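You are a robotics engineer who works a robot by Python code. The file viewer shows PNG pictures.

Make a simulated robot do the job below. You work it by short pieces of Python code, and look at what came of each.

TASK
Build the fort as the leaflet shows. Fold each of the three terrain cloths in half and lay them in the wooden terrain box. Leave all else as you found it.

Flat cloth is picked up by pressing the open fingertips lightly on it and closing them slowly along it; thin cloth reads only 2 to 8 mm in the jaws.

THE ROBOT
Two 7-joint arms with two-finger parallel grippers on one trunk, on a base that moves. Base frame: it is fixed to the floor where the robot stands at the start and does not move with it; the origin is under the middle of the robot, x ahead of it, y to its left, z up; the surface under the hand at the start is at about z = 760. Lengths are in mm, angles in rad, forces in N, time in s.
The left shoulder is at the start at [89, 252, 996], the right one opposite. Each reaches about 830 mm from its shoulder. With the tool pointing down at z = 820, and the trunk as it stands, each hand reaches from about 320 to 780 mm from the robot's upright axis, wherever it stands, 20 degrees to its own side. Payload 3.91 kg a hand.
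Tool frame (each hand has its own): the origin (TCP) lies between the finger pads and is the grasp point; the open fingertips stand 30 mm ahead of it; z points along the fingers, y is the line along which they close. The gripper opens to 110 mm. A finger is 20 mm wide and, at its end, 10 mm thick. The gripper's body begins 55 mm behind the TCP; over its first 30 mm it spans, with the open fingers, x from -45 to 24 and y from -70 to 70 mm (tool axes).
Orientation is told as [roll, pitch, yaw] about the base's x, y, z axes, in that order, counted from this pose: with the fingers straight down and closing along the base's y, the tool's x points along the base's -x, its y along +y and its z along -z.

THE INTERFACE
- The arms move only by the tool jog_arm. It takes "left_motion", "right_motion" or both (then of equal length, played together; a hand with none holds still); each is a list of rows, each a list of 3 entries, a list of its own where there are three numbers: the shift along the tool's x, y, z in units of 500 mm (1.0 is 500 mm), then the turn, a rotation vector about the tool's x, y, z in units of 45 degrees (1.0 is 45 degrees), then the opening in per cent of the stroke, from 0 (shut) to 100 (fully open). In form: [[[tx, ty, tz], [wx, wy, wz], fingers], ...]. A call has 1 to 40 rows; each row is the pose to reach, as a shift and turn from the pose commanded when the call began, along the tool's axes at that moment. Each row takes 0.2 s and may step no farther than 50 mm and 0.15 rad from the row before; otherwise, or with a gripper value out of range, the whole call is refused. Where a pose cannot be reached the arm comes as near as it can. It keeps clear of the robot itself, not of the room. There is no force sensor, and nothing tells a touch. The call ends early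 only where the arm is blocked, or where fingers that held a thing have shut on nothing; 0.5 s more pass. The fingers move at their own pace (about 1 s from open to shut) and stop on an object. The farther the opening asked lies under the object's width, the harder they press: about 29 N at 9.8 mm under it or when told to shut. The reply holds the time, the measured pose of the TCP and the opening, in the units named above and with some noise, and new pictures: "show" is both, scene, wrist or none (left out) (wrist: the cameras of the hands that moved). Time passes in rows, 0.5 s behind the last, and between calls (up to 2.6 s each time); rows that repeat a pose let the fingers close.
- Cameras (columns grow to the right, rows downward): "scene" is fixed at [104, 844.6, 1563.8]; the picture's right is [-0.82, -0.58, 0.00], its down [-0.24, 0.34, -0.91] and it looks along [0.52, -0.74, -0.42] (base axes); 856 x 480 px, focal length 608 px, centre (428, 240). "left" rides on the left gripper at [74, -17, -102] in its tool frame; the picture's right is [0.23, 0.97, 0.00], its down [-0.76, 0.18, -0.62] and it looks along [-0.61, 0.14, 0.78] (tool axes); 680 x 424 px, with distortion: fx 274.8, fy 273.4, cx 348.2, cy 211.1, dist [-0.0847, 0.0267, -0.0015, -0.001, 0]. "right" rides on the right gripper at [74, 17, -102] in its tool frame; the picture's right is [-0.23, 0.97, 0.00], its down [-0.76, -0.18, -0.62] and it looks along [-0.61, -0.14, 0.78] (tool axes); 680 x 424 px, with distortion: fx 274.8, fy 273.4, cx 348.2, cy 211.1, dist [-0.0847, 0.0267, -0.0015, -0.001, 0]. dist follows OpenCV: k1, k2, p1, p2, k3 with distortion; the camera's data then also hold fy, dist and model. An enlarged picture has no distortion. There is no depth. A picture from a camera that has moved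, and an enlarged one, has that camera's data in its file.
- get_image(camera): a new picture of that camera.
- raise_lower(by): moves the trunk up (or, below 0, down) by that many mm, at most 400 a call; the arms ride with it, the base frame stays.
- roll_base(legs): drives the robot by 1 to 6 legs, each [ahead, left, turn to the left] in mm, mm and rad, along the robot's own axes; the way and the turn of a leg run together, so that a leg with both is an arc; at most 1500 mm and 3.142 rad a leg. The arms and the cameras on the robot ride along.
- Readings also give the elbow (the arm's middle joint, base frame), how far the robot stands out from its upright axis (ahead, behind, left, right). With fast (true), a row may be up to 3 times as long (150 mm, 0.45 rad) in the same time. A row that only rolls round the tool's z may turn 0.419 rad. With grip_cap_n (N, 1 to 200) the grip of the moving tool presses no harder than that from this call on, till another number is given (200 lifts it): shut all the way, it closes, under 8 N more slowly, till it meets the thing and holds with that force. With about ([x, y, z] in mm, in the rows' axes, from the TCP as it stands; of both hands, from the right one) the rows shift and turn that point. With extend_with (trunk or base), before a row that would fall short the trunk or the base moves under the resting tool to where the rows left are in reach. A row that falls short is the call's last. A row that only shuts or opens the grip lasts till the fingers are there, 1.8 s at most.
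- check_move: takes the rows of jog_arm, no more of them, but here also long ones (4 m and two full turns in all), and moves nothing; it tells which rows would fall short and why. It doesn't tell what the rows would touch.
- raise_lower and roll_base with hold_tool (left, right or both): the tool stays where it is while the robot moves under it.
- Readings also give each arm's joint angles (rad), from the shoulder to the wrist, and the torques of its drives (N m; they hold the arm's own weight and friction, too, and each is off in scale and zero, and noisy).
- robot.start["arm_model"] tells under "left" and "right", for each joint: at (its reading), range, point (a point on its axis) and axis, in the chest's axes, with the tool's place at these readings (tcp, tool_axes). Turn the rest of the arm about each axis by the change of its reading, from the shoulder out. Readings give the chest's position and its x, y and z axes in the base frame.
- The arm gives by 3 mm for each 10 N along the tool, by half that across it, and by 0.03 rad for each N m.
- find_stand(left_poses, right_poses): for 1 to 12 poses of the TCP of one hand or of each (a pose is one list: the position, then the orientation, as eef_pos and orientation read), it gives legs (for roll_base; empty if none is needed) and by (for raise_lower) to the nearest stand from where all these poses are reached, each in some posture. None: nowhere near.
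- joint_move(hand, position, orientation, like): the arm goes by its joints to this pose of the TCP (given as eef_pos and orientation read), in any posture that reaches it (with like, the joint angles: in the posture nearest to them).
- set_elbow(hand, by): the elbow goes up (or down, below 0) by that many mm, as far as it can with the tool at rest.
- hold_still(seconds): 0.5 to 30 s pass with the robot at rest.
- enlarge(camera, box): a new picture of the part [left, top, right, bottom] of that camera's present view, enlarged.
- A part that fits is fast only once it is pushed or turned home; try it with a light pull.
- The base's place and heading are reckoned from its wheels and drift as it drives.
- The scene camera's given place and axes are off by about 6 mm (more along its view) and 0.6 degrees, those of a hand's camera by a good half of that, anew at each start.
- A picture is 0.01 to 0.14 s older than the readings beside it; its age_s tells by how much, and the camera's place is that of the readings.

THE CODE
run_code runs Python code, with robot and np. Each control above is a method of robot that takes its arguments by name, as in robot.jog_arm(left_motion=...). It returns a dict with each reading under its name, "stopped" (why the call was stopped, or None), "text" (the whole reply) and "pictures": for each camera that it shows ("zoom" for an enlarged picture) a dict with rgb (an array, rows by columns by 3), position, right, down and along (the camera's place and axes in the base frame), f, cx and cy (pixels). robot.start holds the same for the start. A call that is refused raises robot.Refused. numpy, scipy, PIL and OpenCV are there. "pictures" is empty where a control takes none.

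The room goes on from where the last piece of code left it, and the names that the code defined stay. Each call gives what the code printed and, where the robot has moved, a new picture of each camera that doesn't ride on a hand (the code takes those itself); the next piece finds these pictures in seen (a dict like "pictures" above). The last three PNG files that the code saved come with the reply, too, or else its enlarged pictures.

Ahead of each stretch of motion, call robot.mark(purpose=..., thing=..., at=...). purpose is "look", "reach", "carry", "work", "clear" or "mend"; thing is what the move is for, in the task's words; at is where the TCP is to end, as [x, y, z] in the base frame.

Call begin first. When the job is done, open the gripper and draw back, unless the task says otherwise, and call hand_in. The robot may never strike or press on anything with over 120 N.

Request:
begin()

```text
The code runs in /workdir/runs/start0.
t: 0.0
left_eef_pos: [541.2, 174.1, 1041.8]
left_orientation: [0.0, 0.001, -0.009]
left_opening: 110.0
left_joint angles: [2.738, 0.545, -1.663, 1.463, 2.016, -1.806, 0.942]
left_joint torques: [16.42, -1.09, 7.78, -2.67, -0.01, -0.05, -0.07]
left_elbow: [347.1, 398.8, 1148.0]
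right_eef_pos: [521.0, -284.8, 991.5]
right_orientation: [0.005, -0.002, 0.005]
right_opening: 110.0
right_joint angles: [2.695, 0.871, -1.696, 1.684, 1.922, -1.782, 0.827]
right_joint torques: [15.27, -2.63, 7.38, -1.84, 0.05, -0.08, 0.06]
right_elbow: [298.9, -487.3, 1106.0]
trunk travel left (down, up): [-255.0, 260.0]
robot x, y, heading: [3.0, 1.3, -0.001]
stands out: [600.0, 320.0, 470.0, 560.0]
chest position: [72.4, 0.2, 1007.5]
chest axes: [[0.8094, 0.0, -0.5872], [0.0, 1.0, 0.0], [0.5872, 0.0, 0.8094]]
at 0 s; pictures: scene
```

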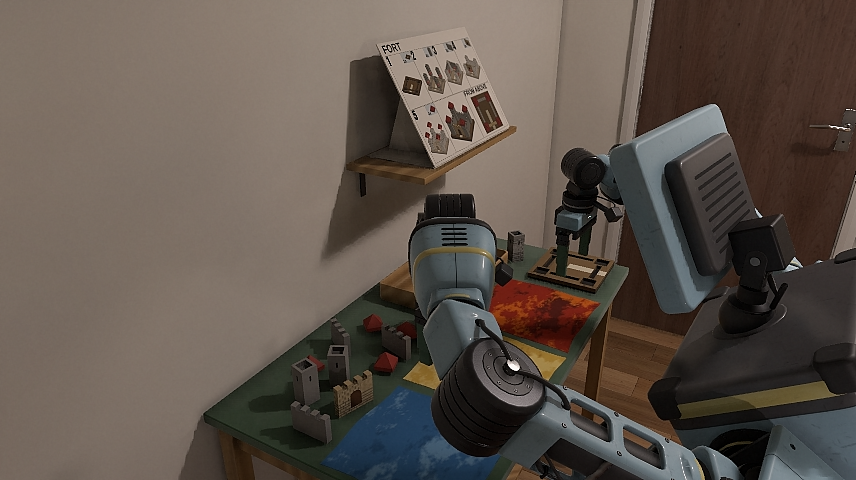

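```python
from PIL import Image
import numpy as np, cv2, json
print(robot.start.keys())
print(robot.start['arm_model'])
def save(p,name,s=1):
    im=Image.fromarray(p['rgb'])
    if s!=1: im=im.resize((int(im.width*s),int(im.height*s)),Image.LANCZOS)
    im.save(name)
z=robot.enlarge(camera='scene',box=[360,20,530,180])
print(z['pictures'].keys(), z['pictures']['zoom']['rgb'].shape)
save(z['pictures']['zoom'],'leaf.png')
L=robot.get_image(camera='left');R=robot.get_image(camera='right')
save(L['pictures']['left'],'L.png',2);save(R['pictures']['right'],'R.png',2)
print({k:v for k,v in L['pictures']['left'].items() if k!='rgb'})
print({k:v for k,v in R['pictures']['right'].items() if k!='rgb'})
print({k:v for k,v in L.items() if k not in('pictures',)})
```

```text
dict_keys(['stopped', 'text', 't', 'left_eef_pos', 'left_orientation', 'left_opening', 'left_joint angles', 'left_joint torques', 'left_elbow', 'right_eef_pos', 'right_orientation', 'right_opening', 'right_joint angles', 'right_joint torques', 'right_elbow', 'trunk travel left (down, up)', 'robot x, y, heading', 'stands out', 'chest position', 'chest axes', 'pictures', 'arm_model'])
{'left': {'at': [2.73877, 0.54437, -1.66295, 1.46311, 2.01551, -1.80694, 0.94195], 'range': [[-1.15192, 2.96706], [-0.40143, 2.56563], [-2.56563, 2.56563], [0.03491, 2.51327], [-2.86234, 2.86234], [-2.00713, 2.00713], [-3.00197, 3.00197]], 'point': [[20.0, 182.0, 0.0], [20.0, 252.0, 0.0], [53.5, 303.7, 78.6], [140.2, 398.8, 275.1], [180.9, 339.2, 348.3], [248.0, 173.9, 457.0], [280.2, 173.9, 412.4]], 'axis': [[0.0, -1.0, 0.0], [-0.9199, 0.0, 0.3921], [-0.3354, -0.5178, -0.787], [0.8974, 0.0787, -0.4342], [-0.3212, 0.7912, -0.5204], [-0.6592, -0.5813, -0.477], [-0.5859, -0.0005, 0.8104]], 'slides': [False, False, False, False, False,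 False, False], 'tcp': [359.3, 174.0, 303.0], 'tool_axes': [[-0.8104, 0.0084, -0.5858], [0.0065, 1.0, 0.0054], [0.5859, 0.0005, -0.8104]]}, 'right': {'at': [2.69479, 0.87005, -1.69629, 1.68389, 1.92178, -1.78146, 0.82694], 'range': [[-1.15192, 2.96706], [-0.40143, 2.56563], [-2.56563, 2.56563], [0.03491, 2.51327], [-2.86234, 2.86234], [-2.00713, 2.00713], [-3.00197, 3.00197]], 'point': [[20.0, -182.0, 0.0], [20.0, -252.0, 0.0], [47.8, -328.3, 58.0], [125.9, -487.2, 212.4], [175.7, -436.9, 286.9], [260.6, -286.1, 403.9], [293.0, -285.7, 359.5]], 'axis': [[0.0, -1.0, 0.0], [0.9018, 0.0, -0.4321], [0.2786, -0.7644, 0.5814], [-0.8534, 0.0807, 0.515], [0.4064, 0.7219, 0.5601], [0.6001, -0.6731, 0.4322], [0.5888, 0.006, -0.8083]], 'slides': [False, False, False, False, False, False, False], 'tcp': [372.4, -284.9, 250.4], 'tool_axes': [[-0.8083, -0.0054, -0.5888], [-0.0078, 1.0, 0.0017], [0.5888, 0.006, -0.8083]]}}
dict_keys(['zoom']) (480, 856, 3)
{'position': array([ 468. ,  157.3, 1144. ]), 'right': array([-0.2203,  0.9754,  0.0012]), 'down': array([0.7641, 0.1717, 0.6218]), 'along': array([ 0.6062,  0.1379, -0.7832]), 'f': 274.8, 'cx': 348.2, 'cy': 211.1, 'fy': 273.4, 'dist': array([-0.0847,  0.0267, -0.0015, -0.001 ,  0.    ]), 'model': 'radial', 'age_s': 0.023}
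{'position': array([ 447.4, -268.6, 1092.6]), 'right': array([0.2207, 0.9753, 0.0065]), 'down': array([ 0.7618, -0.1765,  0.6234]), 'along': array([ 0.6092, -0.1326, -0.7819]), 'f': 274.8, 'cx': 348.2, 'cy': 211.1, 'fy': 273.4, 'dist': array([-0.0847,  0.0267, -0.0015, -0.001 ,  0.    ]), 'model': 'radial', 'age_s': 0.05}
{'stopped': None, 'text': 'taken', 'taken': ''}
at 0 s; pictures: leaf.png, L.png, R.png
```

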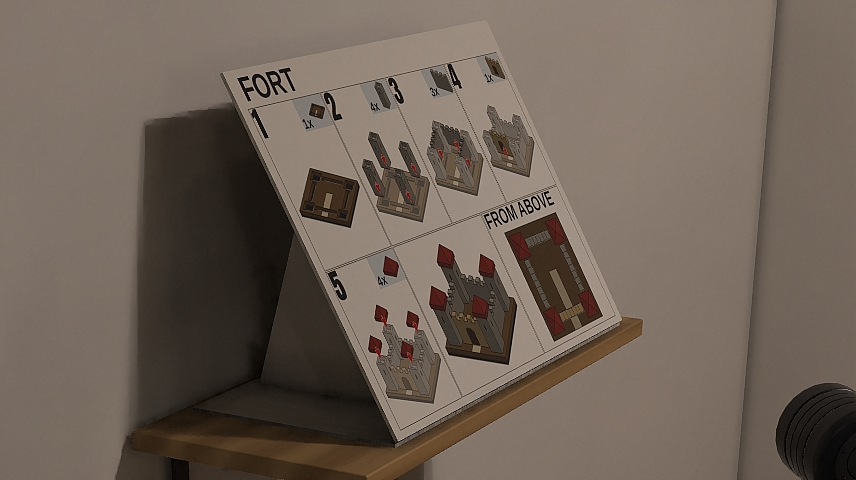

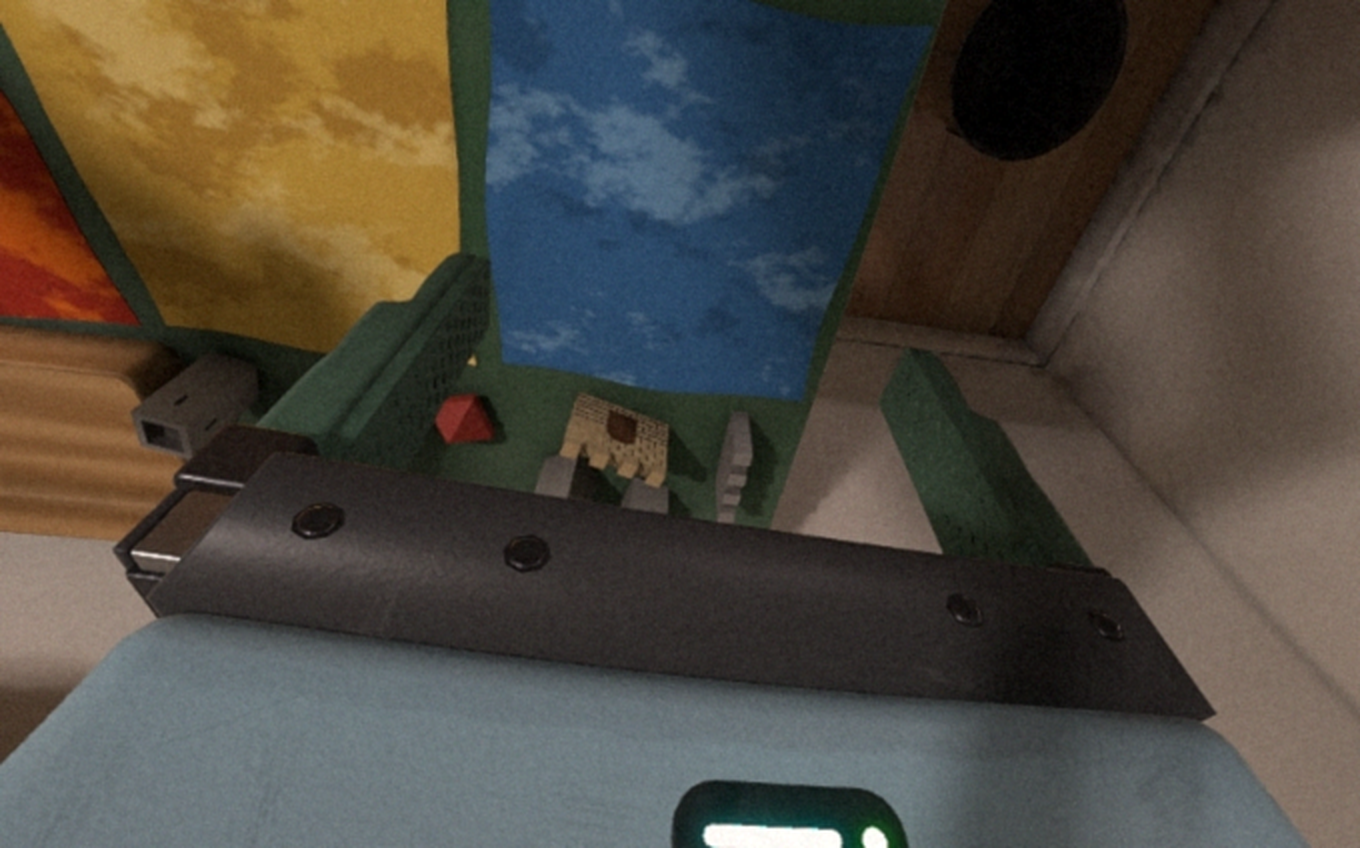

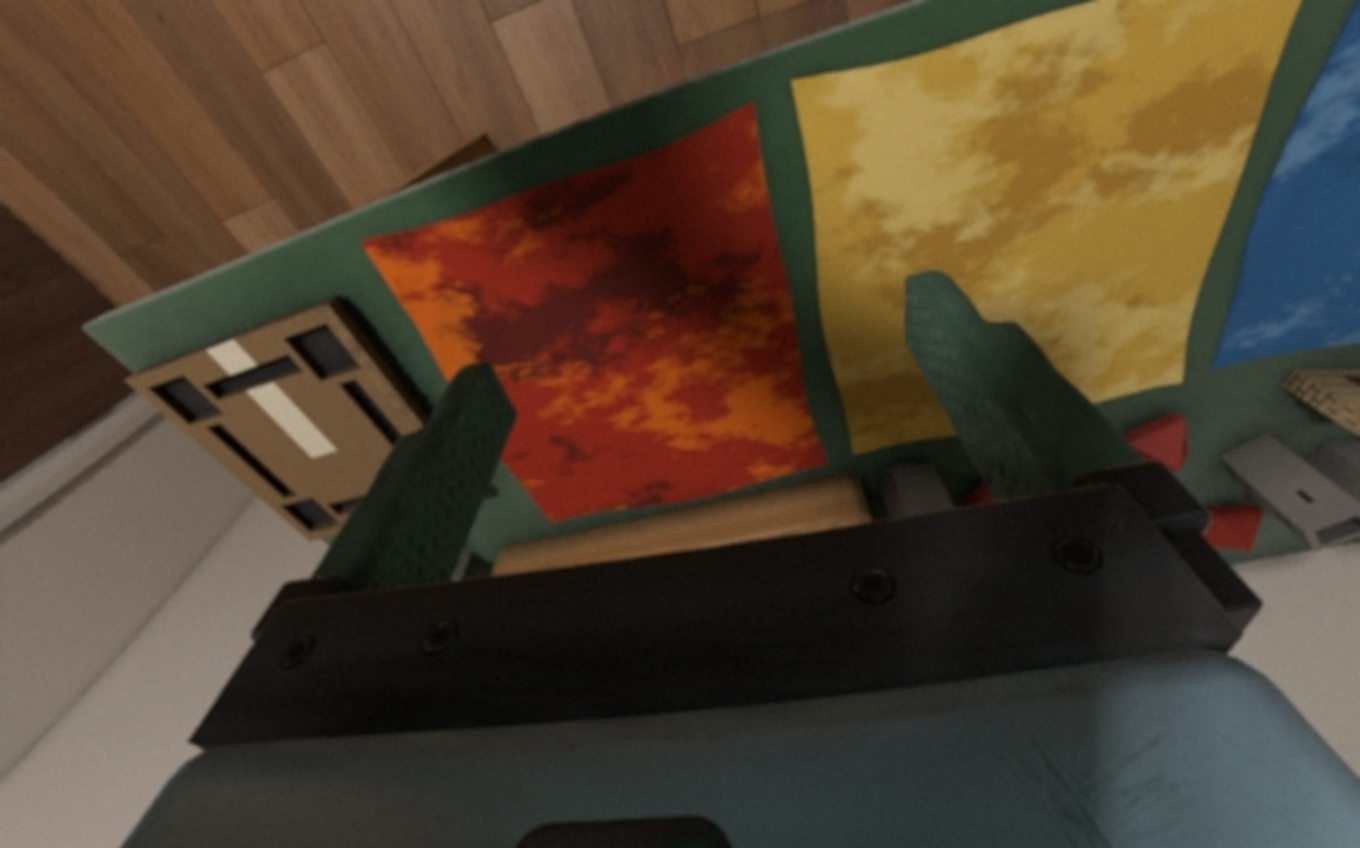

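```python
def zoom(cam,box,name):
    z=robot.enlarge(camera=cam,box=box)
    p=z['pictures']['zoom']; save(p,name); return p
a=zoom('scene',[385,35,445,105],'a.png')
b=zoom('scene',[435,30,495,100],'b.png')
c=zoom('scene',[405,85,510,165],'c.png')
print({k:v for k,v in c.items() if k!='rgb'})
```

```text
{'position': array([ 104. ,  844.6, 1563.8]), 'right': array([-0.817 , -0.5766,  0.    ]), 'down': array([-0.2429,  0.3441, -0.907 ]), 'along': array([ 0.523 , -0.741 , -0.4212]), 'f': 3648.9, 'cx': 251.0, 'cy': 930.0, 'age_s': 0.028}
at 0 s; pictures: a.png, b.png, c.png
```

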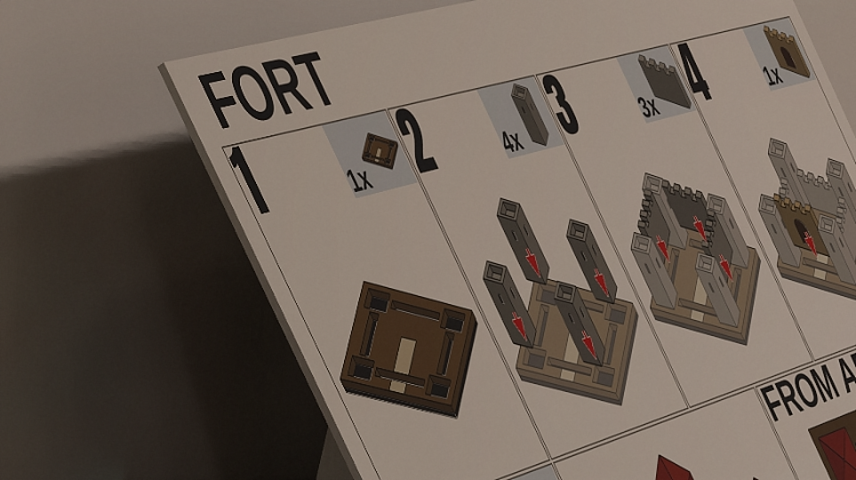

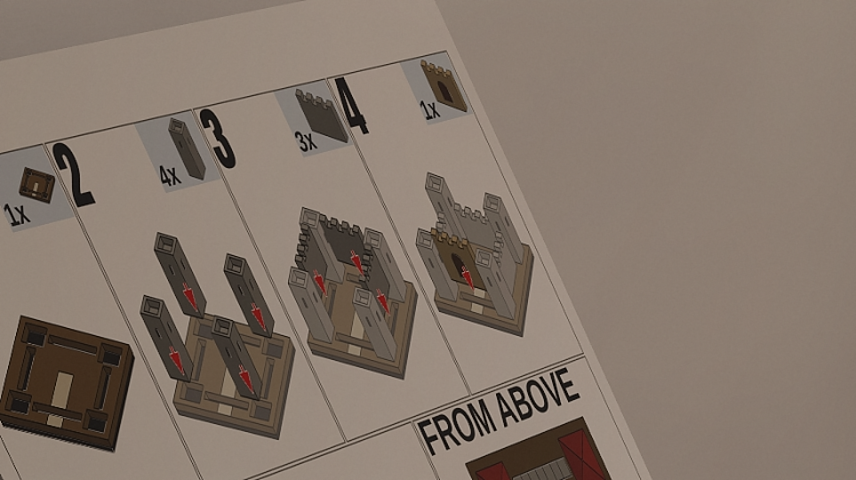

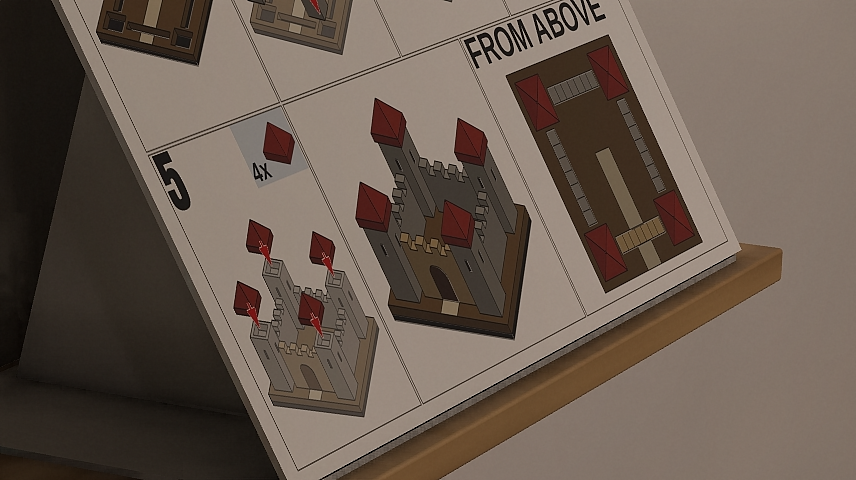

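```python
p1=zoom('scene',[275,300,435,450],'a.png')
p2=zoom('scene',[495,220,635,300],'b.png')
p3=zoom('scene',[270,220,640,480],'c.png')
```

```text
at 0 s; pictures: a.png, b.png, c.png
```

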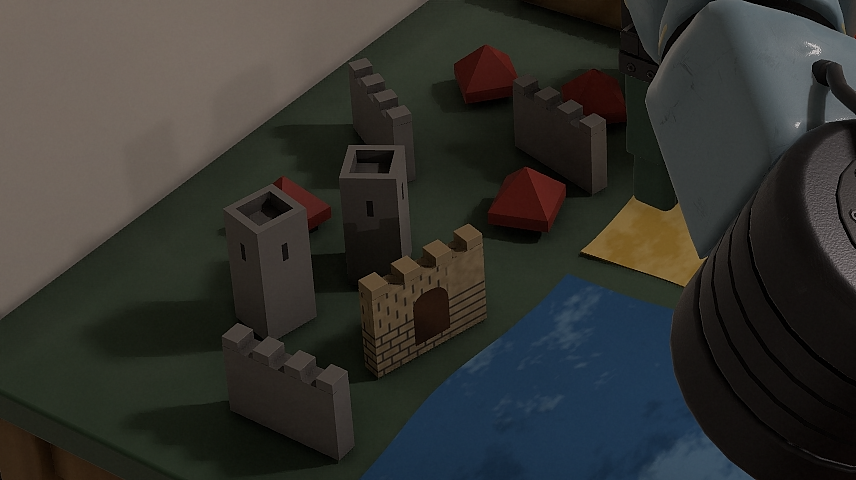

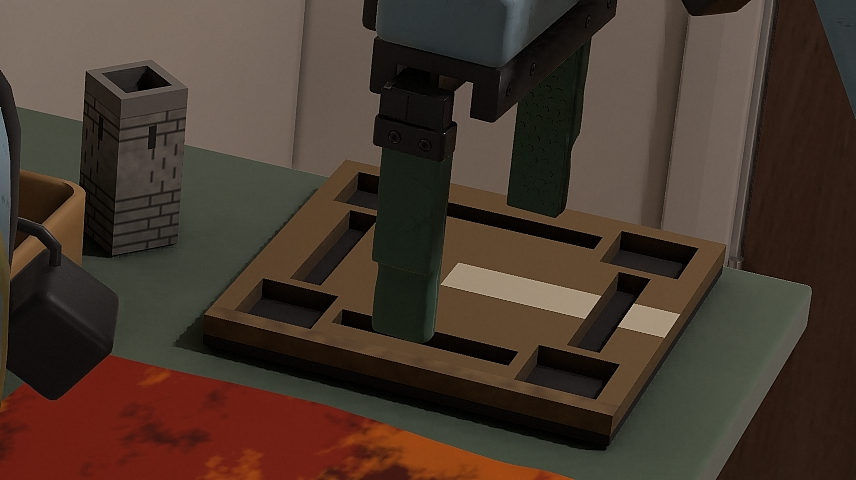

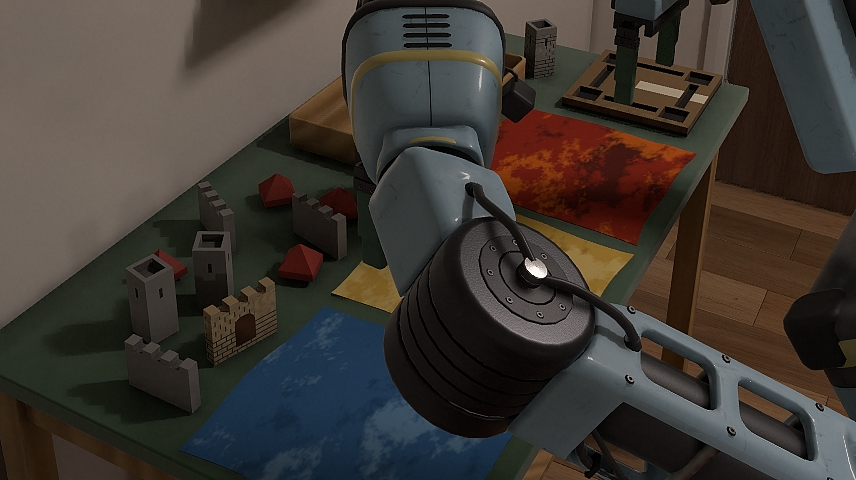

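```python
from scipy.spatial.transform import Rotation as Rot
def cam_R(p): 
    M=np.array([p['right'],p['down'],p['along']],float)
    u,s,vt=np.linalg.svd(M); return u@vt
def proj(p,P):
    P=np.asarray(P,float); sh=P.shape[:-1]
    X=(P.reshape(-1,3)-p['position'])@cam_R(p).T
    x=X[:,0]/X[:,2]; y=X[:,1]/X[:,2]
    bad=X[:,2]<=1
    if p.get('dist') is not None:
        k1,k2,p1_,p2_,k3=p['dist']; r2=x*x+y*y
        bad|=r2>4.0
        d=1+k1*r2+k2*r2*r2+k3*r2**3
        x,y=x*d+2*p1_*x*y+p2_*(r2+2*x*x), y*d+p1_*(r2+2*y*y)+2*p2_*x*y
    uv=np.stack([p['f']*x+p['cx'],p.get('fy',p['f'])*y+p['cy']],1)
    uv[bad]=-1e4
    return uv.reshape(sh+(2,))
def ray(p,uv):
    uv=np.asarray(uv,float).reshape(-1,2)
    K=np.array([[p['f'],0,p['cx']],[0,p.get('fy',p['f']),p['cy']],[0,0,1]])
    if p.get('dist') is not None:
        n=cv2.undistortPointsIter(uv.reshape(-1,1,2),K,np.array(p['dist'],float),None,None,(cv2.TERM_CRITERIA_COUNT|cv2.TERM_CRITERIA_EPS,100,1e-10)).reshape(-1,2)
    else:
        n=(uv-K[:2,2])/[K[0,0],K[1,1]]
    d=np.c_[n,np.ones(len(n))]@cam_R(p)
    return d/np.linalg.norm(d,axis=1,keepdims=True)
def back(p,uv,z):
    d=ray(p,uv); t=(z-p['position'][2])/d[:,2]
    return p['position']+d*t[:,None]
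def tri(obs):
    A=np.zeros((3,3));b=np.zeros(3)
    for p,uv in obs:
        d=ray(p,uv)[0]; M=np.eye(3)-np.outer(d,d); A+=M;b+=M@p['position']
    X=np.linalg.solve(A,b)
    return X,[float(np.linalg.norm(np.cross(X-p['position'],ray(p,uv)[0]))) for p,uv in obs]
def ortho(p,z,xr,yr,res=1.0,grid=50,gain=1.0,name=None,marks=()):
    # image: up=+x, left=+y
    xs=np.arange(xr[1],xr[0],-res); ys=np.arange(yr[1],yr[0],-res)
    Y,X=np.meshgrid(ys,xs)
    uv=proj(p,np.stack([X,Y,np.full_like(X,z)],-1)).astype(np.float32)
    im=cv2.remap(p['rgb'],uv[...,0],uv[...,1],cv2.INTER_CUBIC)
    im=np.clip(255*(im/255.)**(1/gain),0,255).astype(np.uint8).copy()
    if grid:
        ov=im.copy()
        for x in np.arange(np.ceil(xr[0]/grid)*grid,xr[1],grid):
            r=int(round((xr[1]-x)/res)); cv2.line(ov,(0,r),(im.shape[1],r),(255,255,255),1)
        for y in np.arange(np.ceil(yr[0]/grid)*grid,yr[1],grid):
            c=int(round((yr[1]-y)/res)); cv2.line(ov,(c,0),(c,im.shape[0]),(255,255,255),1)
        im=cv2.addWeighted(im,0.75,ov,0.25,0)
        for x in np.arange(np.ceil(xr[0]/grid)*grid,xr[1],grid):
            r=int(round((xr[1]-x)/res)); cv2.putText(im,str(int(x)),(2,r-2),0,0.4,(0,255,255),1)
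        for y in np.arange(np.ceil(yr[0]/grid)*grid,yr[1],grid):
            c=int(round((yr[1]-y)/res)); cv2.putText(im,str(int(y)),(c+2,12),0,0.4,(0,255,255),1)
    for m in marks:
        cv2.drawMarker(im,(int(round((yr[1]-m[1])/res)),int(round((xr[1]-m[0])/res))),(255,0,255),cv2.MARKER_CROSS,9,1)
    if name: Image.fromarray(im).save(name)
    return im
S0=robot.get_image(camera='scene')['pictures']['scene']
L0=L['pictures']['left'];R0=R['pictures']['right']
ortho(S0,760,(250,1000),(-800,600),1.0,50,1.5,'a.png')
ortho(L0,760,(250,1000),(-800,600),1.0,50,1.2,'b.png')
ortho(R0,760,(250,1000),(-800,600),1.0,50,1.2,'c.png');
```

```text
at 0 s; pictures: a.png, b.png, c.png
```

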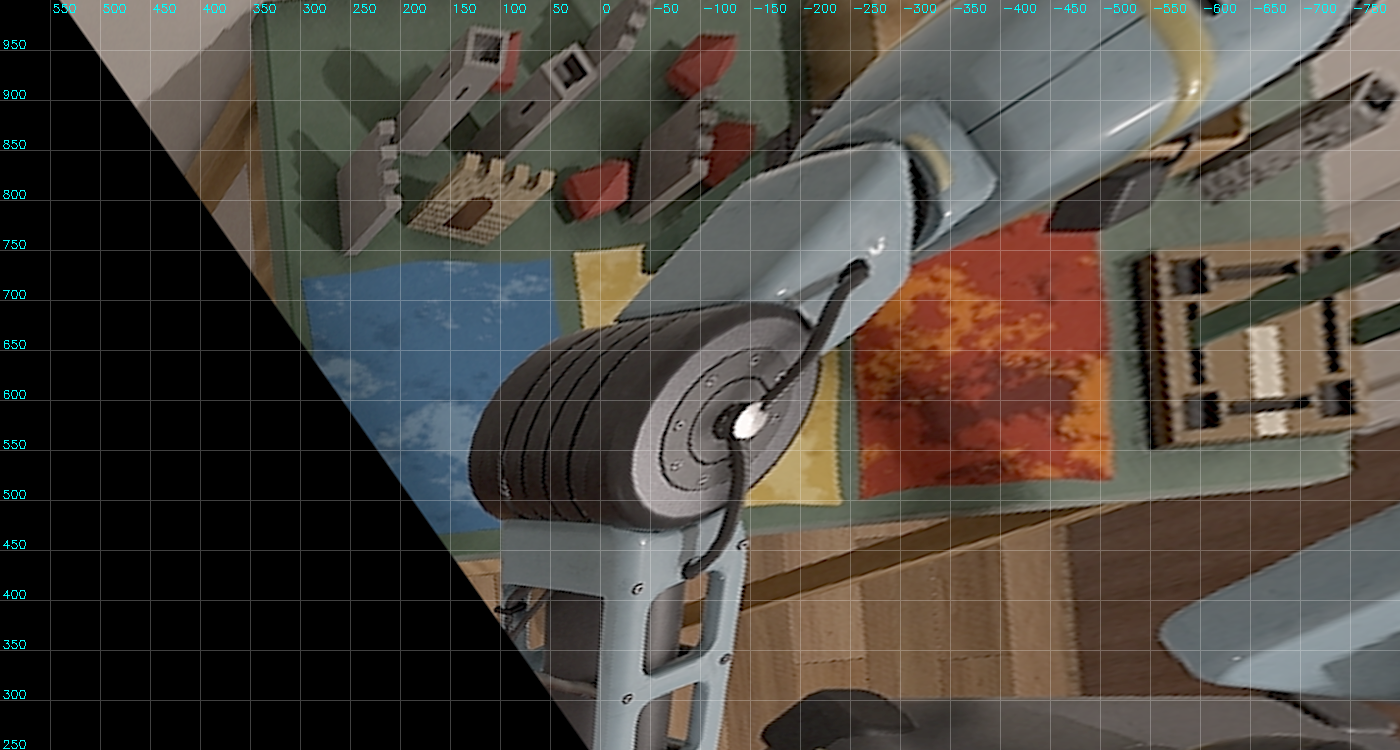

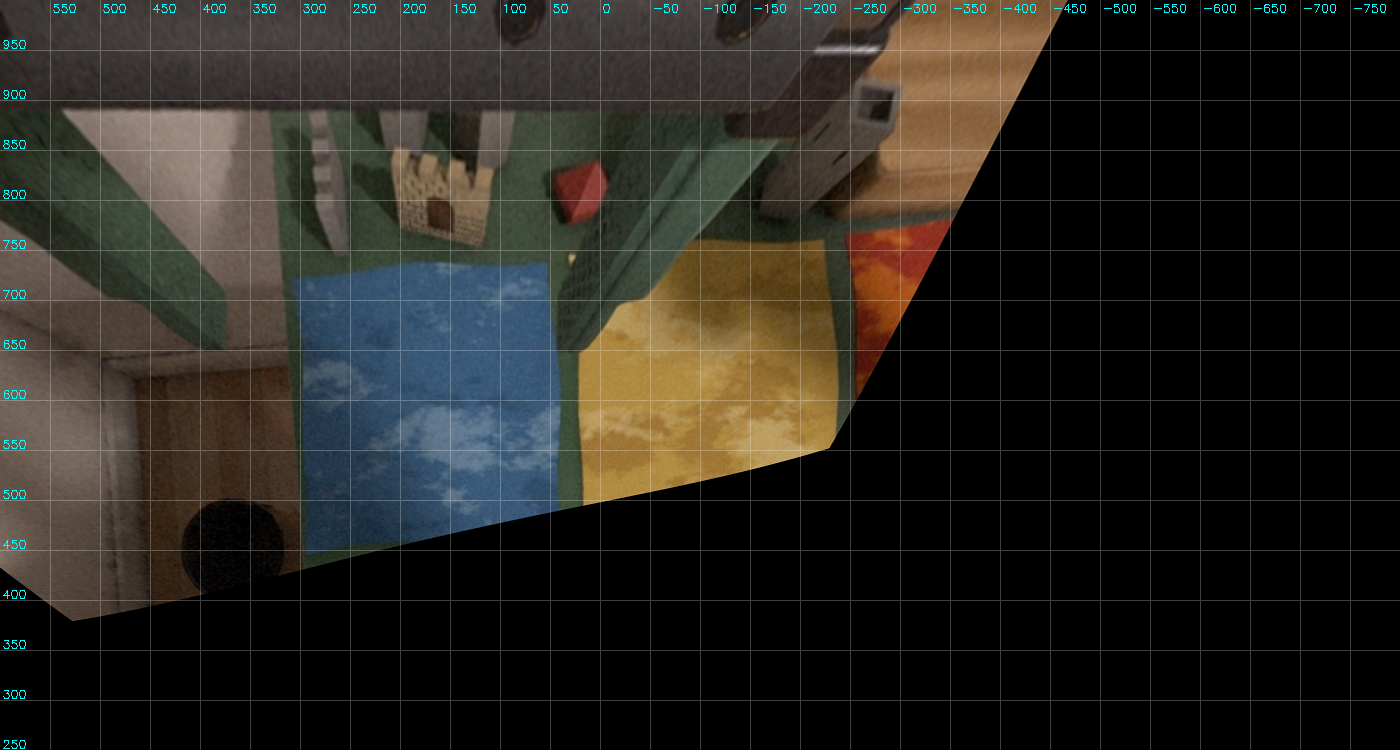

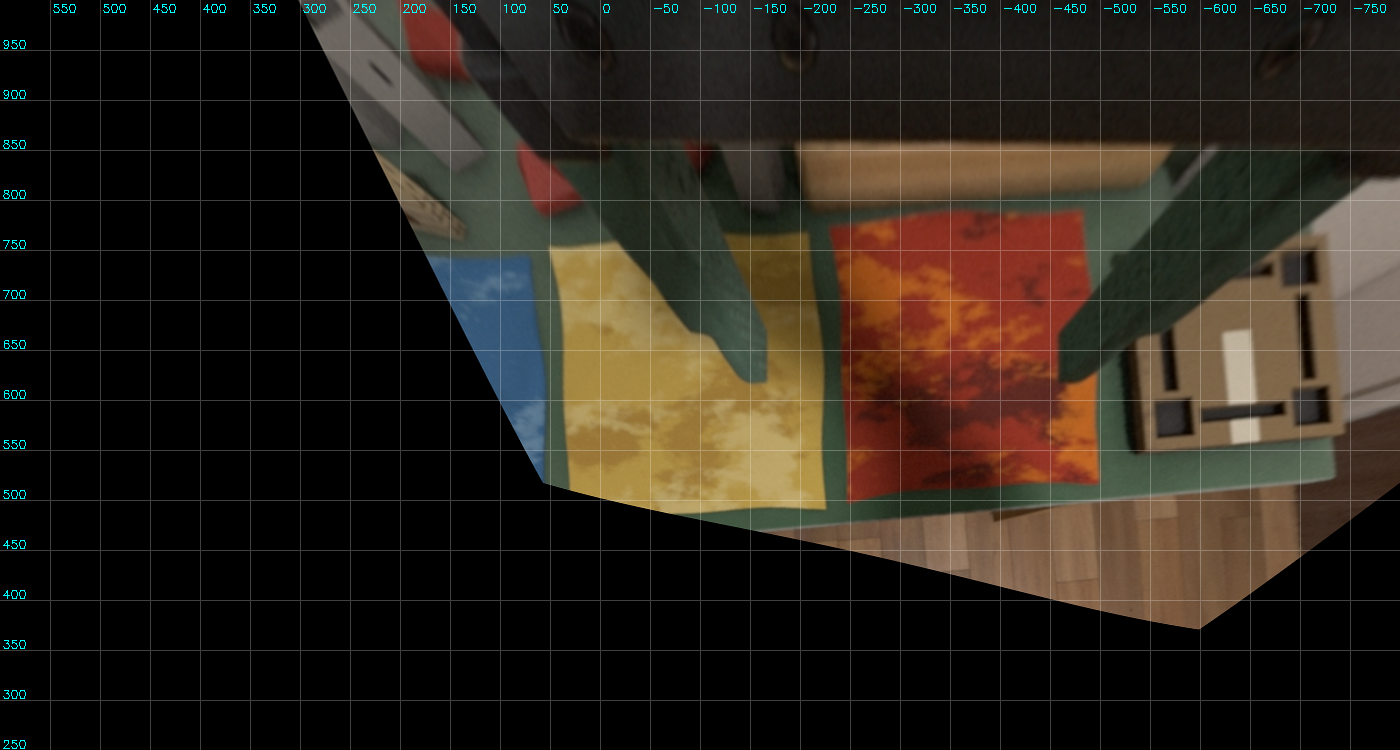

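```python
AM=robot.start['arm_model']
def fk_chest(hand,q,full=False):
    m=AM[hand]; R=np.eye(3); t=np.zeros(3); pts=[];axs=[]
    for i in range(7):
        a=np.array(m['axis'][i]);a/=np.linalg.norm(a); p=np.array(m['point'][i])
        pts.append(R@p+t); axs.append(R@a)
        Ri=Rot.from_rotvec(a*(q[i]-m['at'][i])).as_matrix()
        t=t+R@(p-Ri@p); R=R@Ri
    P=R@np.array(m['tcp'])+t; T=R@np.array(m['tool_axes']).T
    return (P,T,np.array(pts),np.array(axs)) if full else (P,T)
R00=np.diag([-1.,1,-1])
def ori2R(o): return Rot.from_euler('xyz',o).as_matrix()@R00
def R2ori(R): return Rot.from_matrix(R@R00.T).as_euler('xyz')
st=robot.start
C=np.array(st['chest axes']).T; c0=np.array(st['chest position'])
for h in ('left','right'):
    P,T,pts,axs=fk_chest(h,st[h+'_joint angles'],True)
    print(C@P+c0, R2ori(C@T)); print((pts@C.T+c0).round(0))
    print(np.linalg.norm(np.diff(pts,axis=0),axis=1), np.linalg.norm(P-pts[5]))
for poses in ([[650,-620,850,0,0,0]],[[650,-620,850,0,0,0],[780,260,810,0,0,0]],[[730,-690,880,0,0,0],[780,260,810,0,0,0],[930,110,790,0,0,0]]):
    for hand in ('left','right'):
        try:
            r=robot.find_stand(**{hand+'_poses':poses}); print(hand,poses,r['text'])
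        except Exception as e: print(e)
```

```text
[ 541.2722109   174.28299854 1041.44268907] [-0.00086586  0.00229899 -0.00782178]
[[  89.  182.  996.]
 [  89.  252.  996.]
 [ 162.  304. 1040.]
 [ 347.  399. 1148.]
 [ 423.  340. 1183.]
 [ 542.  174. 1231.]
 [ 542.  174. 1176.]]
[ 70.          99.86540943 234.88965494 102.79537927 208.90713248
  55.00909016] 190.00973659290088
[ 520.71187494 -285.05075635  991.65559158] [ 0.00629293 -0.00185867  0.00469448]
[[  89. -182.  996.]
 [  89. -252.  996.]
 [ 145. -328. 1026.]
 [ 299. -487. 1105.]
 [ 383. -437. 1137.]
 [ 520. -286. 1182.]
 [ 521. -286. 1127.]]
[ 70.          99.79243458 234.92164651 102.76370955 208.89626612
  54.96617141] 189.90242231326184
left [[650, -620, 850, 0, 0, 0]] legs: [[225.0, -525.0, 0.0]]
by: 0.0
right [[650, -620, 850, 0, 0, 0]] legs: [[150.0, -75.0, 0.0]]
by: 0.0
left [[650, -620, 850, 0, 0, 0], [780, 260, 810, 0, 0, 0]] legs: [[300.0, -300.0, 0.0], [0.0, 0.0, -0.524]]
by: 0.0
right [[650, -620, 850, 0, 0, 0], [780, 260, 810, 0, 0, 0]] legs: [[225.0, -75.0, 0.0], [0.0, 0.0, 1.047]]
by: 100.0
left [[730, -690, 880, 0, 0, 0], [780, 260, 810, 0, 0, 0], [930, 110, 790, 0, 0, 0]] legs: [[375.0, -375.0, 0.0], [0.0, 0.0, -0.524]]
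by: 100.0
right [[730, -690, 880, 0, 0, 0], [780, 260, 810, 0, 0, 0], [930, 110, 790, 0, 0, 0]] legs: [[300.0, -150.0, 0.0], [0.0, 0.0, 1.047]]
by: 100.0
at 0 s; pictures: scene
```

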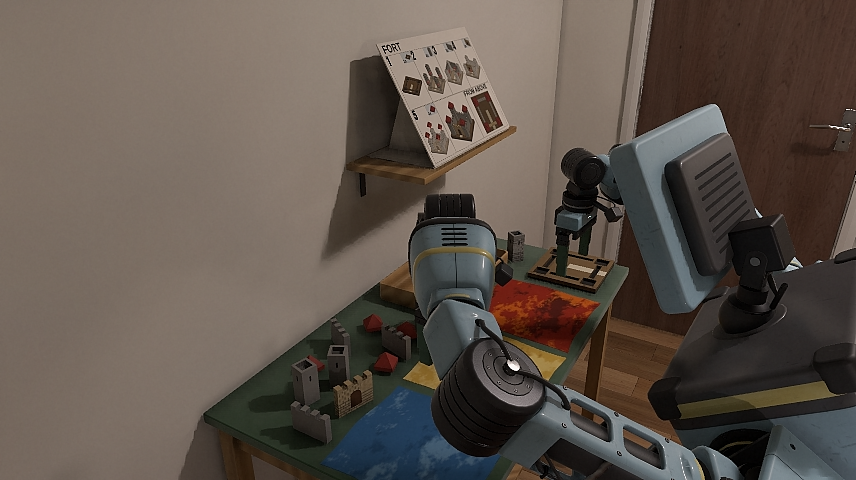

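```python
def zoomg(cam,box,name,g=1.6):
    z=robot.enlarge(camera=cam,box=box)
    p=z['pictures']['zoom']
    Image.fromarray(np.clip(255*(p['rgb']/255.)**(1/g),0,255).astype(np.uint8)).save(name); return p
zoomg('scene',[500,280,856,480],'a.png')
zoomg('scene',[300,100,620,280],'b.png')
zoomg('scene',[180,330,446,480],'c.png');
print(back(S0,[[205,414],[330,322],[385,280],[530,248],[628,267]],760))
```

```text
[[ 993.2714465   335.56910024  760.        ]
 [1023.75818691  -45.2456505   760.        ]
 [1048.09909596 -288.0820848   760.        ]
 [ 814.31873422 -701.68179525  760.        ]
 [ 528.13480669 -749.87271179  760.        ]]
at 0 s; pictures: a.png, b.png, c.png
```

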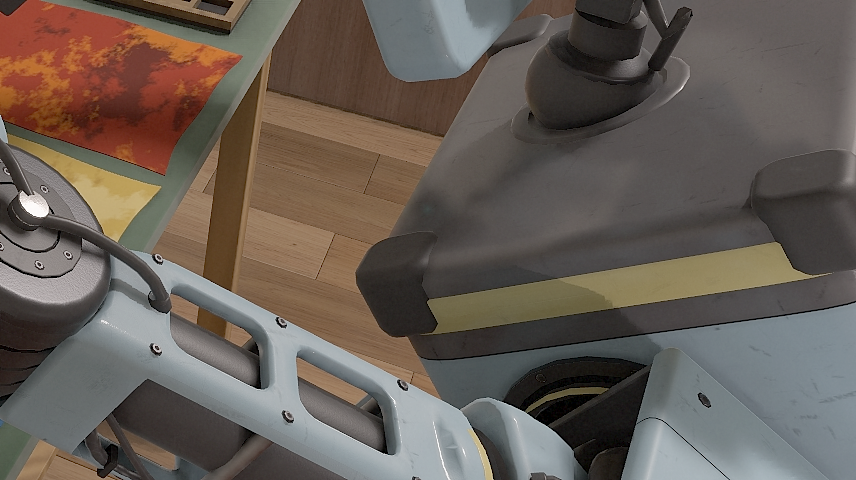

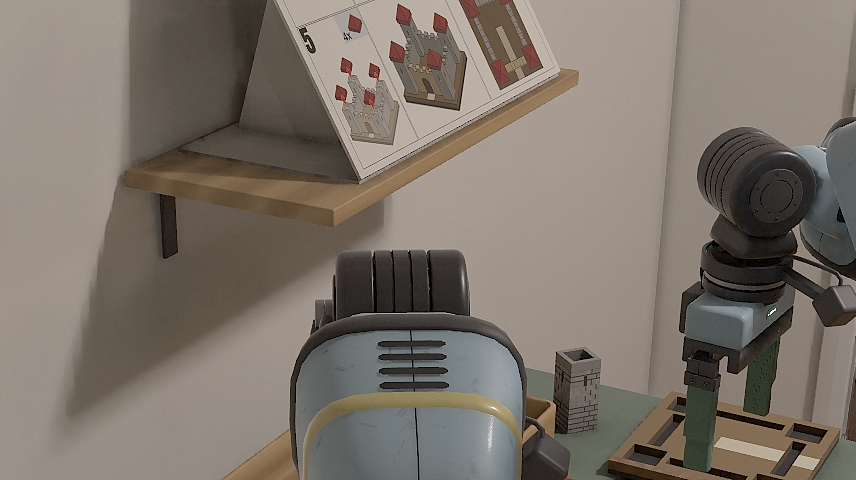

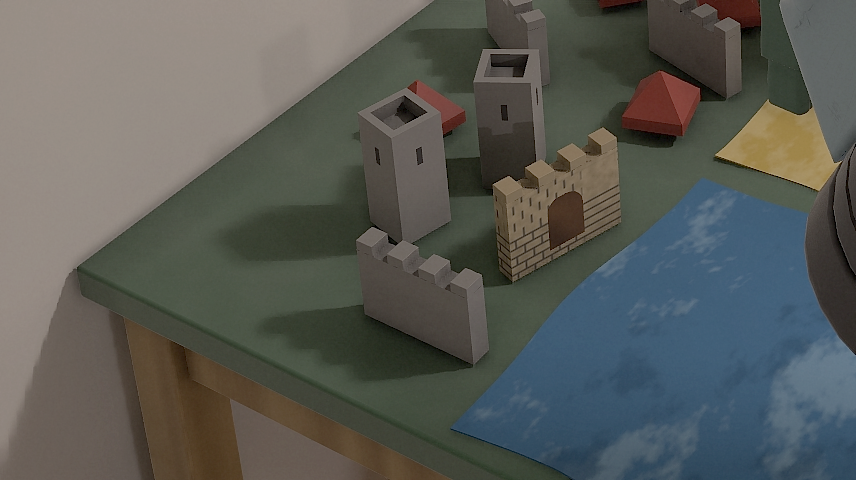

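```python
STATE=dict(robot.start)
def meas(hand,s=None):
    s=s or STATE
    return np.array(s[hand+'_eef_pos'],float), ori2R(s[hand+'_orientation'])
CMD={h:meas(h) for h in('left','right')}
GR={'left':100.,'right':100.}
def row(hand,P,R,g,ref=None):
    P0,R0_=ref or CMD[hand]
    t=R0_.T@(np.asarray(P,float)-P0)/500
    w=Rot.from_matrix(R0_.T@R).as_rotvec()/(np.pi/4)
    return [t.tolist(),w.tolist(),float(g)]
def Rd(yaw=0,pitch=0,roll=0): return ori2R([roll,pitch,yaw])
for z in (800,700,600,500,400):
    rows=[row('left',[450,100,z],Rd(),0)]+[row('left',[x,0,z],Rd(),0) for x in range(450,100,-25)]
    try:
        r=robot.check_move(left_motion=rows); print(z,r['text'],'\n')
    except Exception as e: print(z,e)
print(back(S0,[[620,318],[685,335]],0))
print(back(L0,[[425,158],[515,168],[600,30],[510,40]],0))
print(back(R0,[[65,155],[140,238]],0))
```

```text
800 left hand would fall short: row 11, 12, 13, 14, 15 (row 11: the arm would meet the robot's body; short by 21.0 mm and 0.0 rad; no clear posture reaches the last pose from here; it does with the base -71.0 mm ahead and 71.0 to the left and the trunk moved by 150.0; with extend_with the robot looks for a place from which the rows are in reach) 

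700 left hand would fall short: row 14, 15 (row 14: the arm would meet the robot's body; short by 25.0 mm and 0.0 rad; the last pose is in reach with the trunk moved by 100.0 mm; with extend_with the robot looks for a place from which the rows are in reach) 

600 every row is in reach 

500 left hand would fall short: row 14, 15 (row 14: the arm would meet the robot's body; short by 14.0 mm and 0.0 rad; the last pose is in reach with the trunk moved by 150.0 mm; with extend_with the robot looks for a place from which the rows are in reach) 

400 left hand would fall short: row 13, 14, 15 (row 13: the arm would meet the robot's body; short by 14.0 mm and 0.0 rad; no clear posture reaches the last pose from here; it does with the base -100.0 mm ahead and 0.0 to the left; with extend_with the robot looks for a place from which the rows are in reach) 

[[  784.39632168 -1712.45078557     0.        ]
 [  492.26195853 -1741.78574496     0.        ]]
[[ 966.71261186  637.35388005    0.        ]
 [ 913.84400697 1092.31270247    0.        ]
 [ 326.78578498 1070.75312776    0.        ]
 [ 436.01955786  762.88608114    0.        ]]
[[  686.46296689 -1644.76250158     0.        ]
 [ 1224.48650869 -1662.17623058     0.        ]]
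at 0 s; pictures: scene
```

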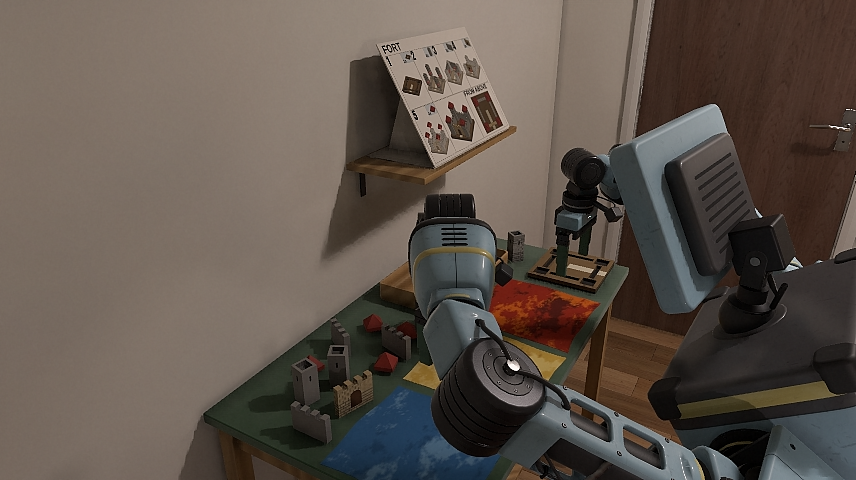

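```python
Z={}
Z['a']=zoomg('scene',[260,340,402,420],'a.png')
Z['b']=zoomg('scene',[290,305,432,385],'b.png')
Z['c']=zoomg('scene',[260,375,402,455],'c.png')
Z['plate']=p2
```

```text
at 0 s; pictures: a.png, b.png, c.png
```

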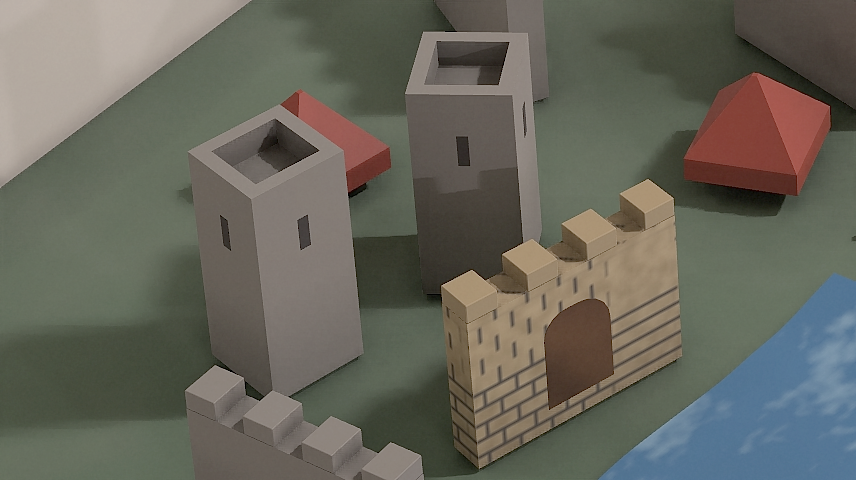

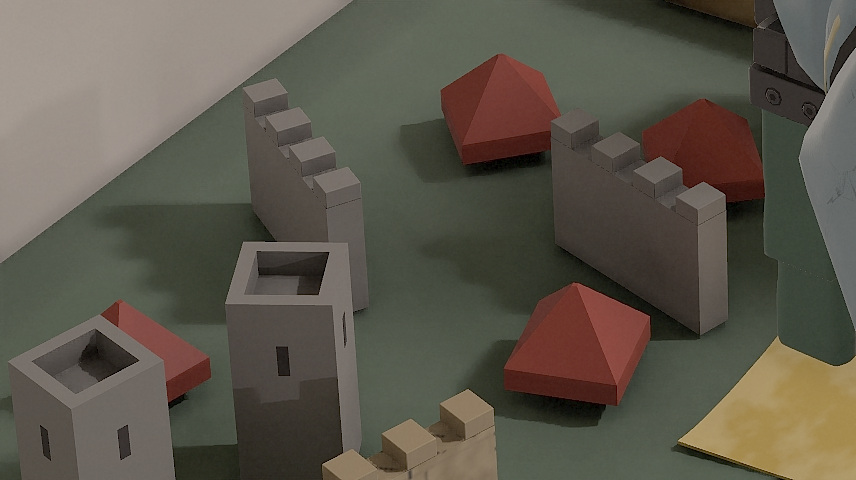

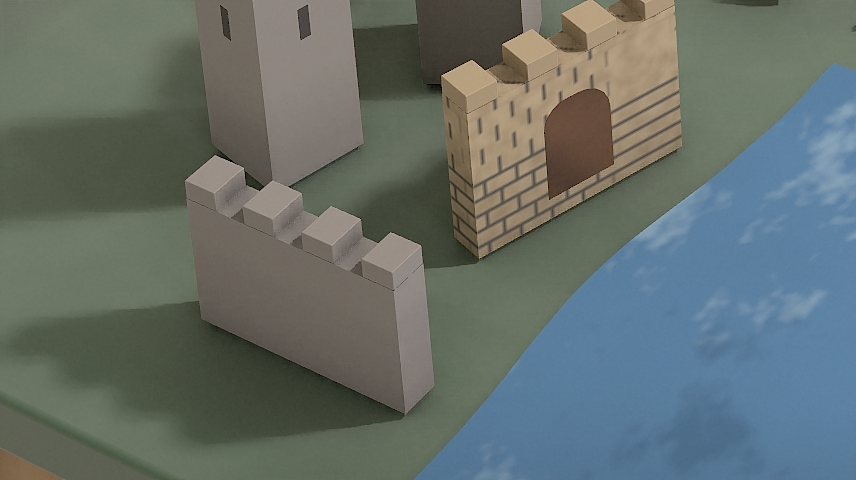

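```python
from scipy.optimize import least_squares
def Rz(a): return Rot.from_euler('z',a).as_matrix()
TZ=760.
def fitpts(p,fn,x0,uv):
    uv=np.array(uv,float)
    r=least_squares(lambda x:(proj(p,fn(x))-uv).ravel(),x0)
    return r.x, np.sqrt(np.mean(r.fun**2))
def place(x,pts,z=None): return np.array(pts,float)@Rz(x[2]).T+[x[0],x[1],TZ if z is None else z]
# tower A
def twA(x):
    w,h,i=x[3]/2,x[4],x[5]/2
    return place(x,[[w,w,h],[w,-w,h],[-w,-w,h],[-w,w,h],[w,w,0],[-w,-w,0],[i,i,h],[i,-i,h],[-i,-i,h],[-i,i,h]])
print('A',fitpts(Z['a'],twA,[860,180,0,38,90,25],[(189,152),(279,105),(344,152),(252,198),(212,353),(362,353),(211,152),(276,119),(321,151),(256,185)]))
def twB(x):
    w,h,i=x[3]/2,x[4],x[5]/2
    return place(x,[[w,w,h],[w,-w,h],[-w,-w,h],[-w,w,h],[-w,w,0],[i,i,h],[i,-i,h],[-i,-i,h],[-i,i,h]])
print('B',fitpts(Z['a'],twB,[850,100,-0.9,38,90,25],[(422,32),(528,33),(517,95),(405,94),(423,293),(438,41),(509,42),(500,85),(425,84)]))
def w1(x):
    l,t,h,m=x[3]/2,x[4]/2,x[5],x[6]
    return place(x,[[-l,t,0],[-l,-t,0],[l,t,0],[-l,t,h],[-l,-t,h],[-l+m,-t,h],[-l+m,t,h],[l,t,h],[l,-t,h],[l-m,-t,h],[l-m,t,h]])
print('W1',fitpts(Z['c'],w1,[790,260,0,80,15,55,12],[(405,414),(434,386),(202,318),(392,272),(423,246),(392,230),(361,255),(185,180),(216,156),(245,171),(215,195)]))
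print('W3',fitpts(Z['b'],w1,[820,-40,0,80,15,55,12],[(700,336),(728,320),(555,243),(700,209),(726,195),(702,182),(676,196),(551,121),(576,108),(599,121),(574,134)]))
print('W2',fitpts(Z['b'],lambda x:w1(x)[1:],[920,20,-.5,80,15,55,12],[(369,306),(252,210),(326,192),(360,182),(346,167),(312,177),(242,87),(275,78),(288,91),(254,100)]))
def g1(x):
    l,t,h,m=x[3]/2,x[4]/2,x[5],x[6]
    return place(x,[[-t,l,0],[-t,-l,0],[t,l,0],[t,l,h],[t,l-m,h],[-t,l-m,h],[-t,l,h],[t,-l+m,h],[t,-l,h],[-t,-l,h],[-t,-l+m,h]])
print('G',fitpts(Z['a'],g1,[770,150,0,80,15,65,12],[(479,468),(683,355),(455,447),(441,286),(471,269),(497,289),(466,306),(620,195),(649,179),(674,198),(646,214)]))
def r1(x):
    w,z0,z1,z2=x[3]/2,10,10+x[4],10+x[5]
    return place(x,[[0,0,z2],[-w,w,z1],[-w,-w,z1],[w,-w,z1],[-w,w,z0],[-w,-w,z0],[w,-w,z0]])
print('R1',fitpts(Z['a'],r1,[810,10,-1,44,8,30],[(755,72),(684,158),(797,176),(830,106),(685,180),(797,195),(829,128)]))
print(back(Z['b'],[(499,53),(704,98),(121,299)],TZ+42))
# plate
pp=Z['plate']
cs=[(346,158),(726,244),(613,415),(204,315)]
for zt in (780,): print(back(pp,cs,zt))
def pl(x):
    w,h=x[3]/2,x[4]
    return place(x,[[w,-w,h],[-w,-w,h],[-w,w,h],[w,w,h],[-w,w,0],[w,w,0]])
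print('plate',fitpts(pp,pl,[650,-620,0,190,20],cs+[(608,449),(205,346)]))
def twC(x):
    w,h=x[3]/2,x[4]
    return place(x,[[w,w,h],[w,-w,h],[-w,-w,h],[-w,w,h],[-w,w,0],[-w,-w,0]])
print('C',fitpts(pp,twC,[810,-600,0,38,90],[(85,70),(151,59),(188,87),(120,100),(112,256),(177,243)]))
```

```text
A (array([ 8.63010081e+02,  1.88793770e+02, -1.64804133e-01,  3.54666750e+01,
        8.22629124e+01,  2.52007819e+01]), np.float64(0.45902072626235535))
B (array([843.20604436, 114.42266749,  -0.96045677,  36.43723414,
        82.1020672 ,  24.71659781]), np.float64(0.7559138235967502))
W1 (array([7.84254714e+02, 2.53787434e+02, 8.88318633e-02, 8.10868826e+01,
       1.36485948e+01, 5.48310875e+01, 1.22001158e+01]), np.float64(1.1774918031934252))
W3 (array([ 8.15958956e+02, -4.07445693e+01, -1.76502621e-01,  8.19033937e+01,
        1.29280470e+01,  5.48883794e+01,  1.26418540e+01]), np.float64(0.5982211134721119))
W2 (array([ 9.27994379e+02,  1.92451695e+01, -4.36052297e-01,  8.12697795e+01,
        1.35575926e+01,  5.53010426e+01,  1.15019815e+01]), np.float64(0.7720419707353756))
G (array([ 7.69891325e+02,  1.52008031e+02, -2.23696514e-01,  8.17951203e+01,
        1.37198697e+01,  6.46495892e+01,  1.18194950e+01]), np.float64(0.6436886537923399))
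R1 (array([794.5638935 ,  22.36165448,  -1.18967344,  41.36241678,
         9.08324627,  34.96565273]), np.float64(0.5988361918597086))
[[ 917.85691332  -82.9745345   802.        ]
 [ 832.41466733 -103.38392318  802.        ]
 [ 921.63199426  119.40104692  802.        ]]
[[ 749.71340841 -710.43479945  780.        ]
 [ 561.71335366 -726.96634296  780.        ]
 [ 544.43359536 -538.02372018  780.        ]
 [ 731.68083779 -519.06590239  780.        ]]
plate (array([ 6.48705551e+02, -6.28855267e+02,  9.08502445e-02,  1.89081051e+02,
        1.71662974e+01]), np.float64(1.0956111909461275))
C (array([ 8.17551880e+02, -6.08238297e+02, -5.80623797e-01,  3.62904079e+01,
        8.32920272e+01]), np.float64(0.5728187853239673))
at 0 s; pictures: none, as the robot has not moved
```

```python
def ortho2(p,z,c,yaw,half,res,name=None,gain=1.4,grid=10,lab=20):
    n=np.arange(half,-half,-res)
    Y,X=np.meshgrid(n,n)
    P=np.stack([X,Y,np.zeros_like(X)],-1)@Rz(yaw).T+[c[0],c[1],z]
    uv=proj(p,P).astype(np.float32)
    im=cv2.remap(p['rgb'],uv[...,0],uv[...,1],cv2.INTER_CUBIC)
    im=np.clip(255*(im/255.)**(1/gain),0,255).astype(np.uint8).copy()
    if grid:
        ov=im.copy()
        for v in np.arange(-np.floor(half/grid)*grid,half,grid):
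            r=int(round((half-v)/res)); cv2.line(ov,(0,r),(im.shape[1],r),(255,255,255),1); cv2.line(ov,(r,0),(r,im.shape[0]),(255,255,255),1)
        im=cv2.addWeighted(im,0.85,ov,0.15,0)
        for v in np.arange(-np.floor(half/lab)*lab,half,lab):
            r=int(round((half-v)/res)); cv2.putText(im,str(int(v)),(2,r-2),0,0.4,(0,255,255),1); cv2.putText(im,str(int(v)),(r+2,12),0,0.4,(0,255,255),1)
    if name: Image.fromarray(im).save(name)
    return im
ortho2(pp,777.2,(648.7,-628.9),0.091,110,0.25,'a.png')
# leaflet rectified
lp=robot.enlarge(camera='scene',box=[370,22,520,172])['pictures']['zoom']
save(lp,'c.png')
```

```text
at 0 s; pictures: a.png, c.png
```

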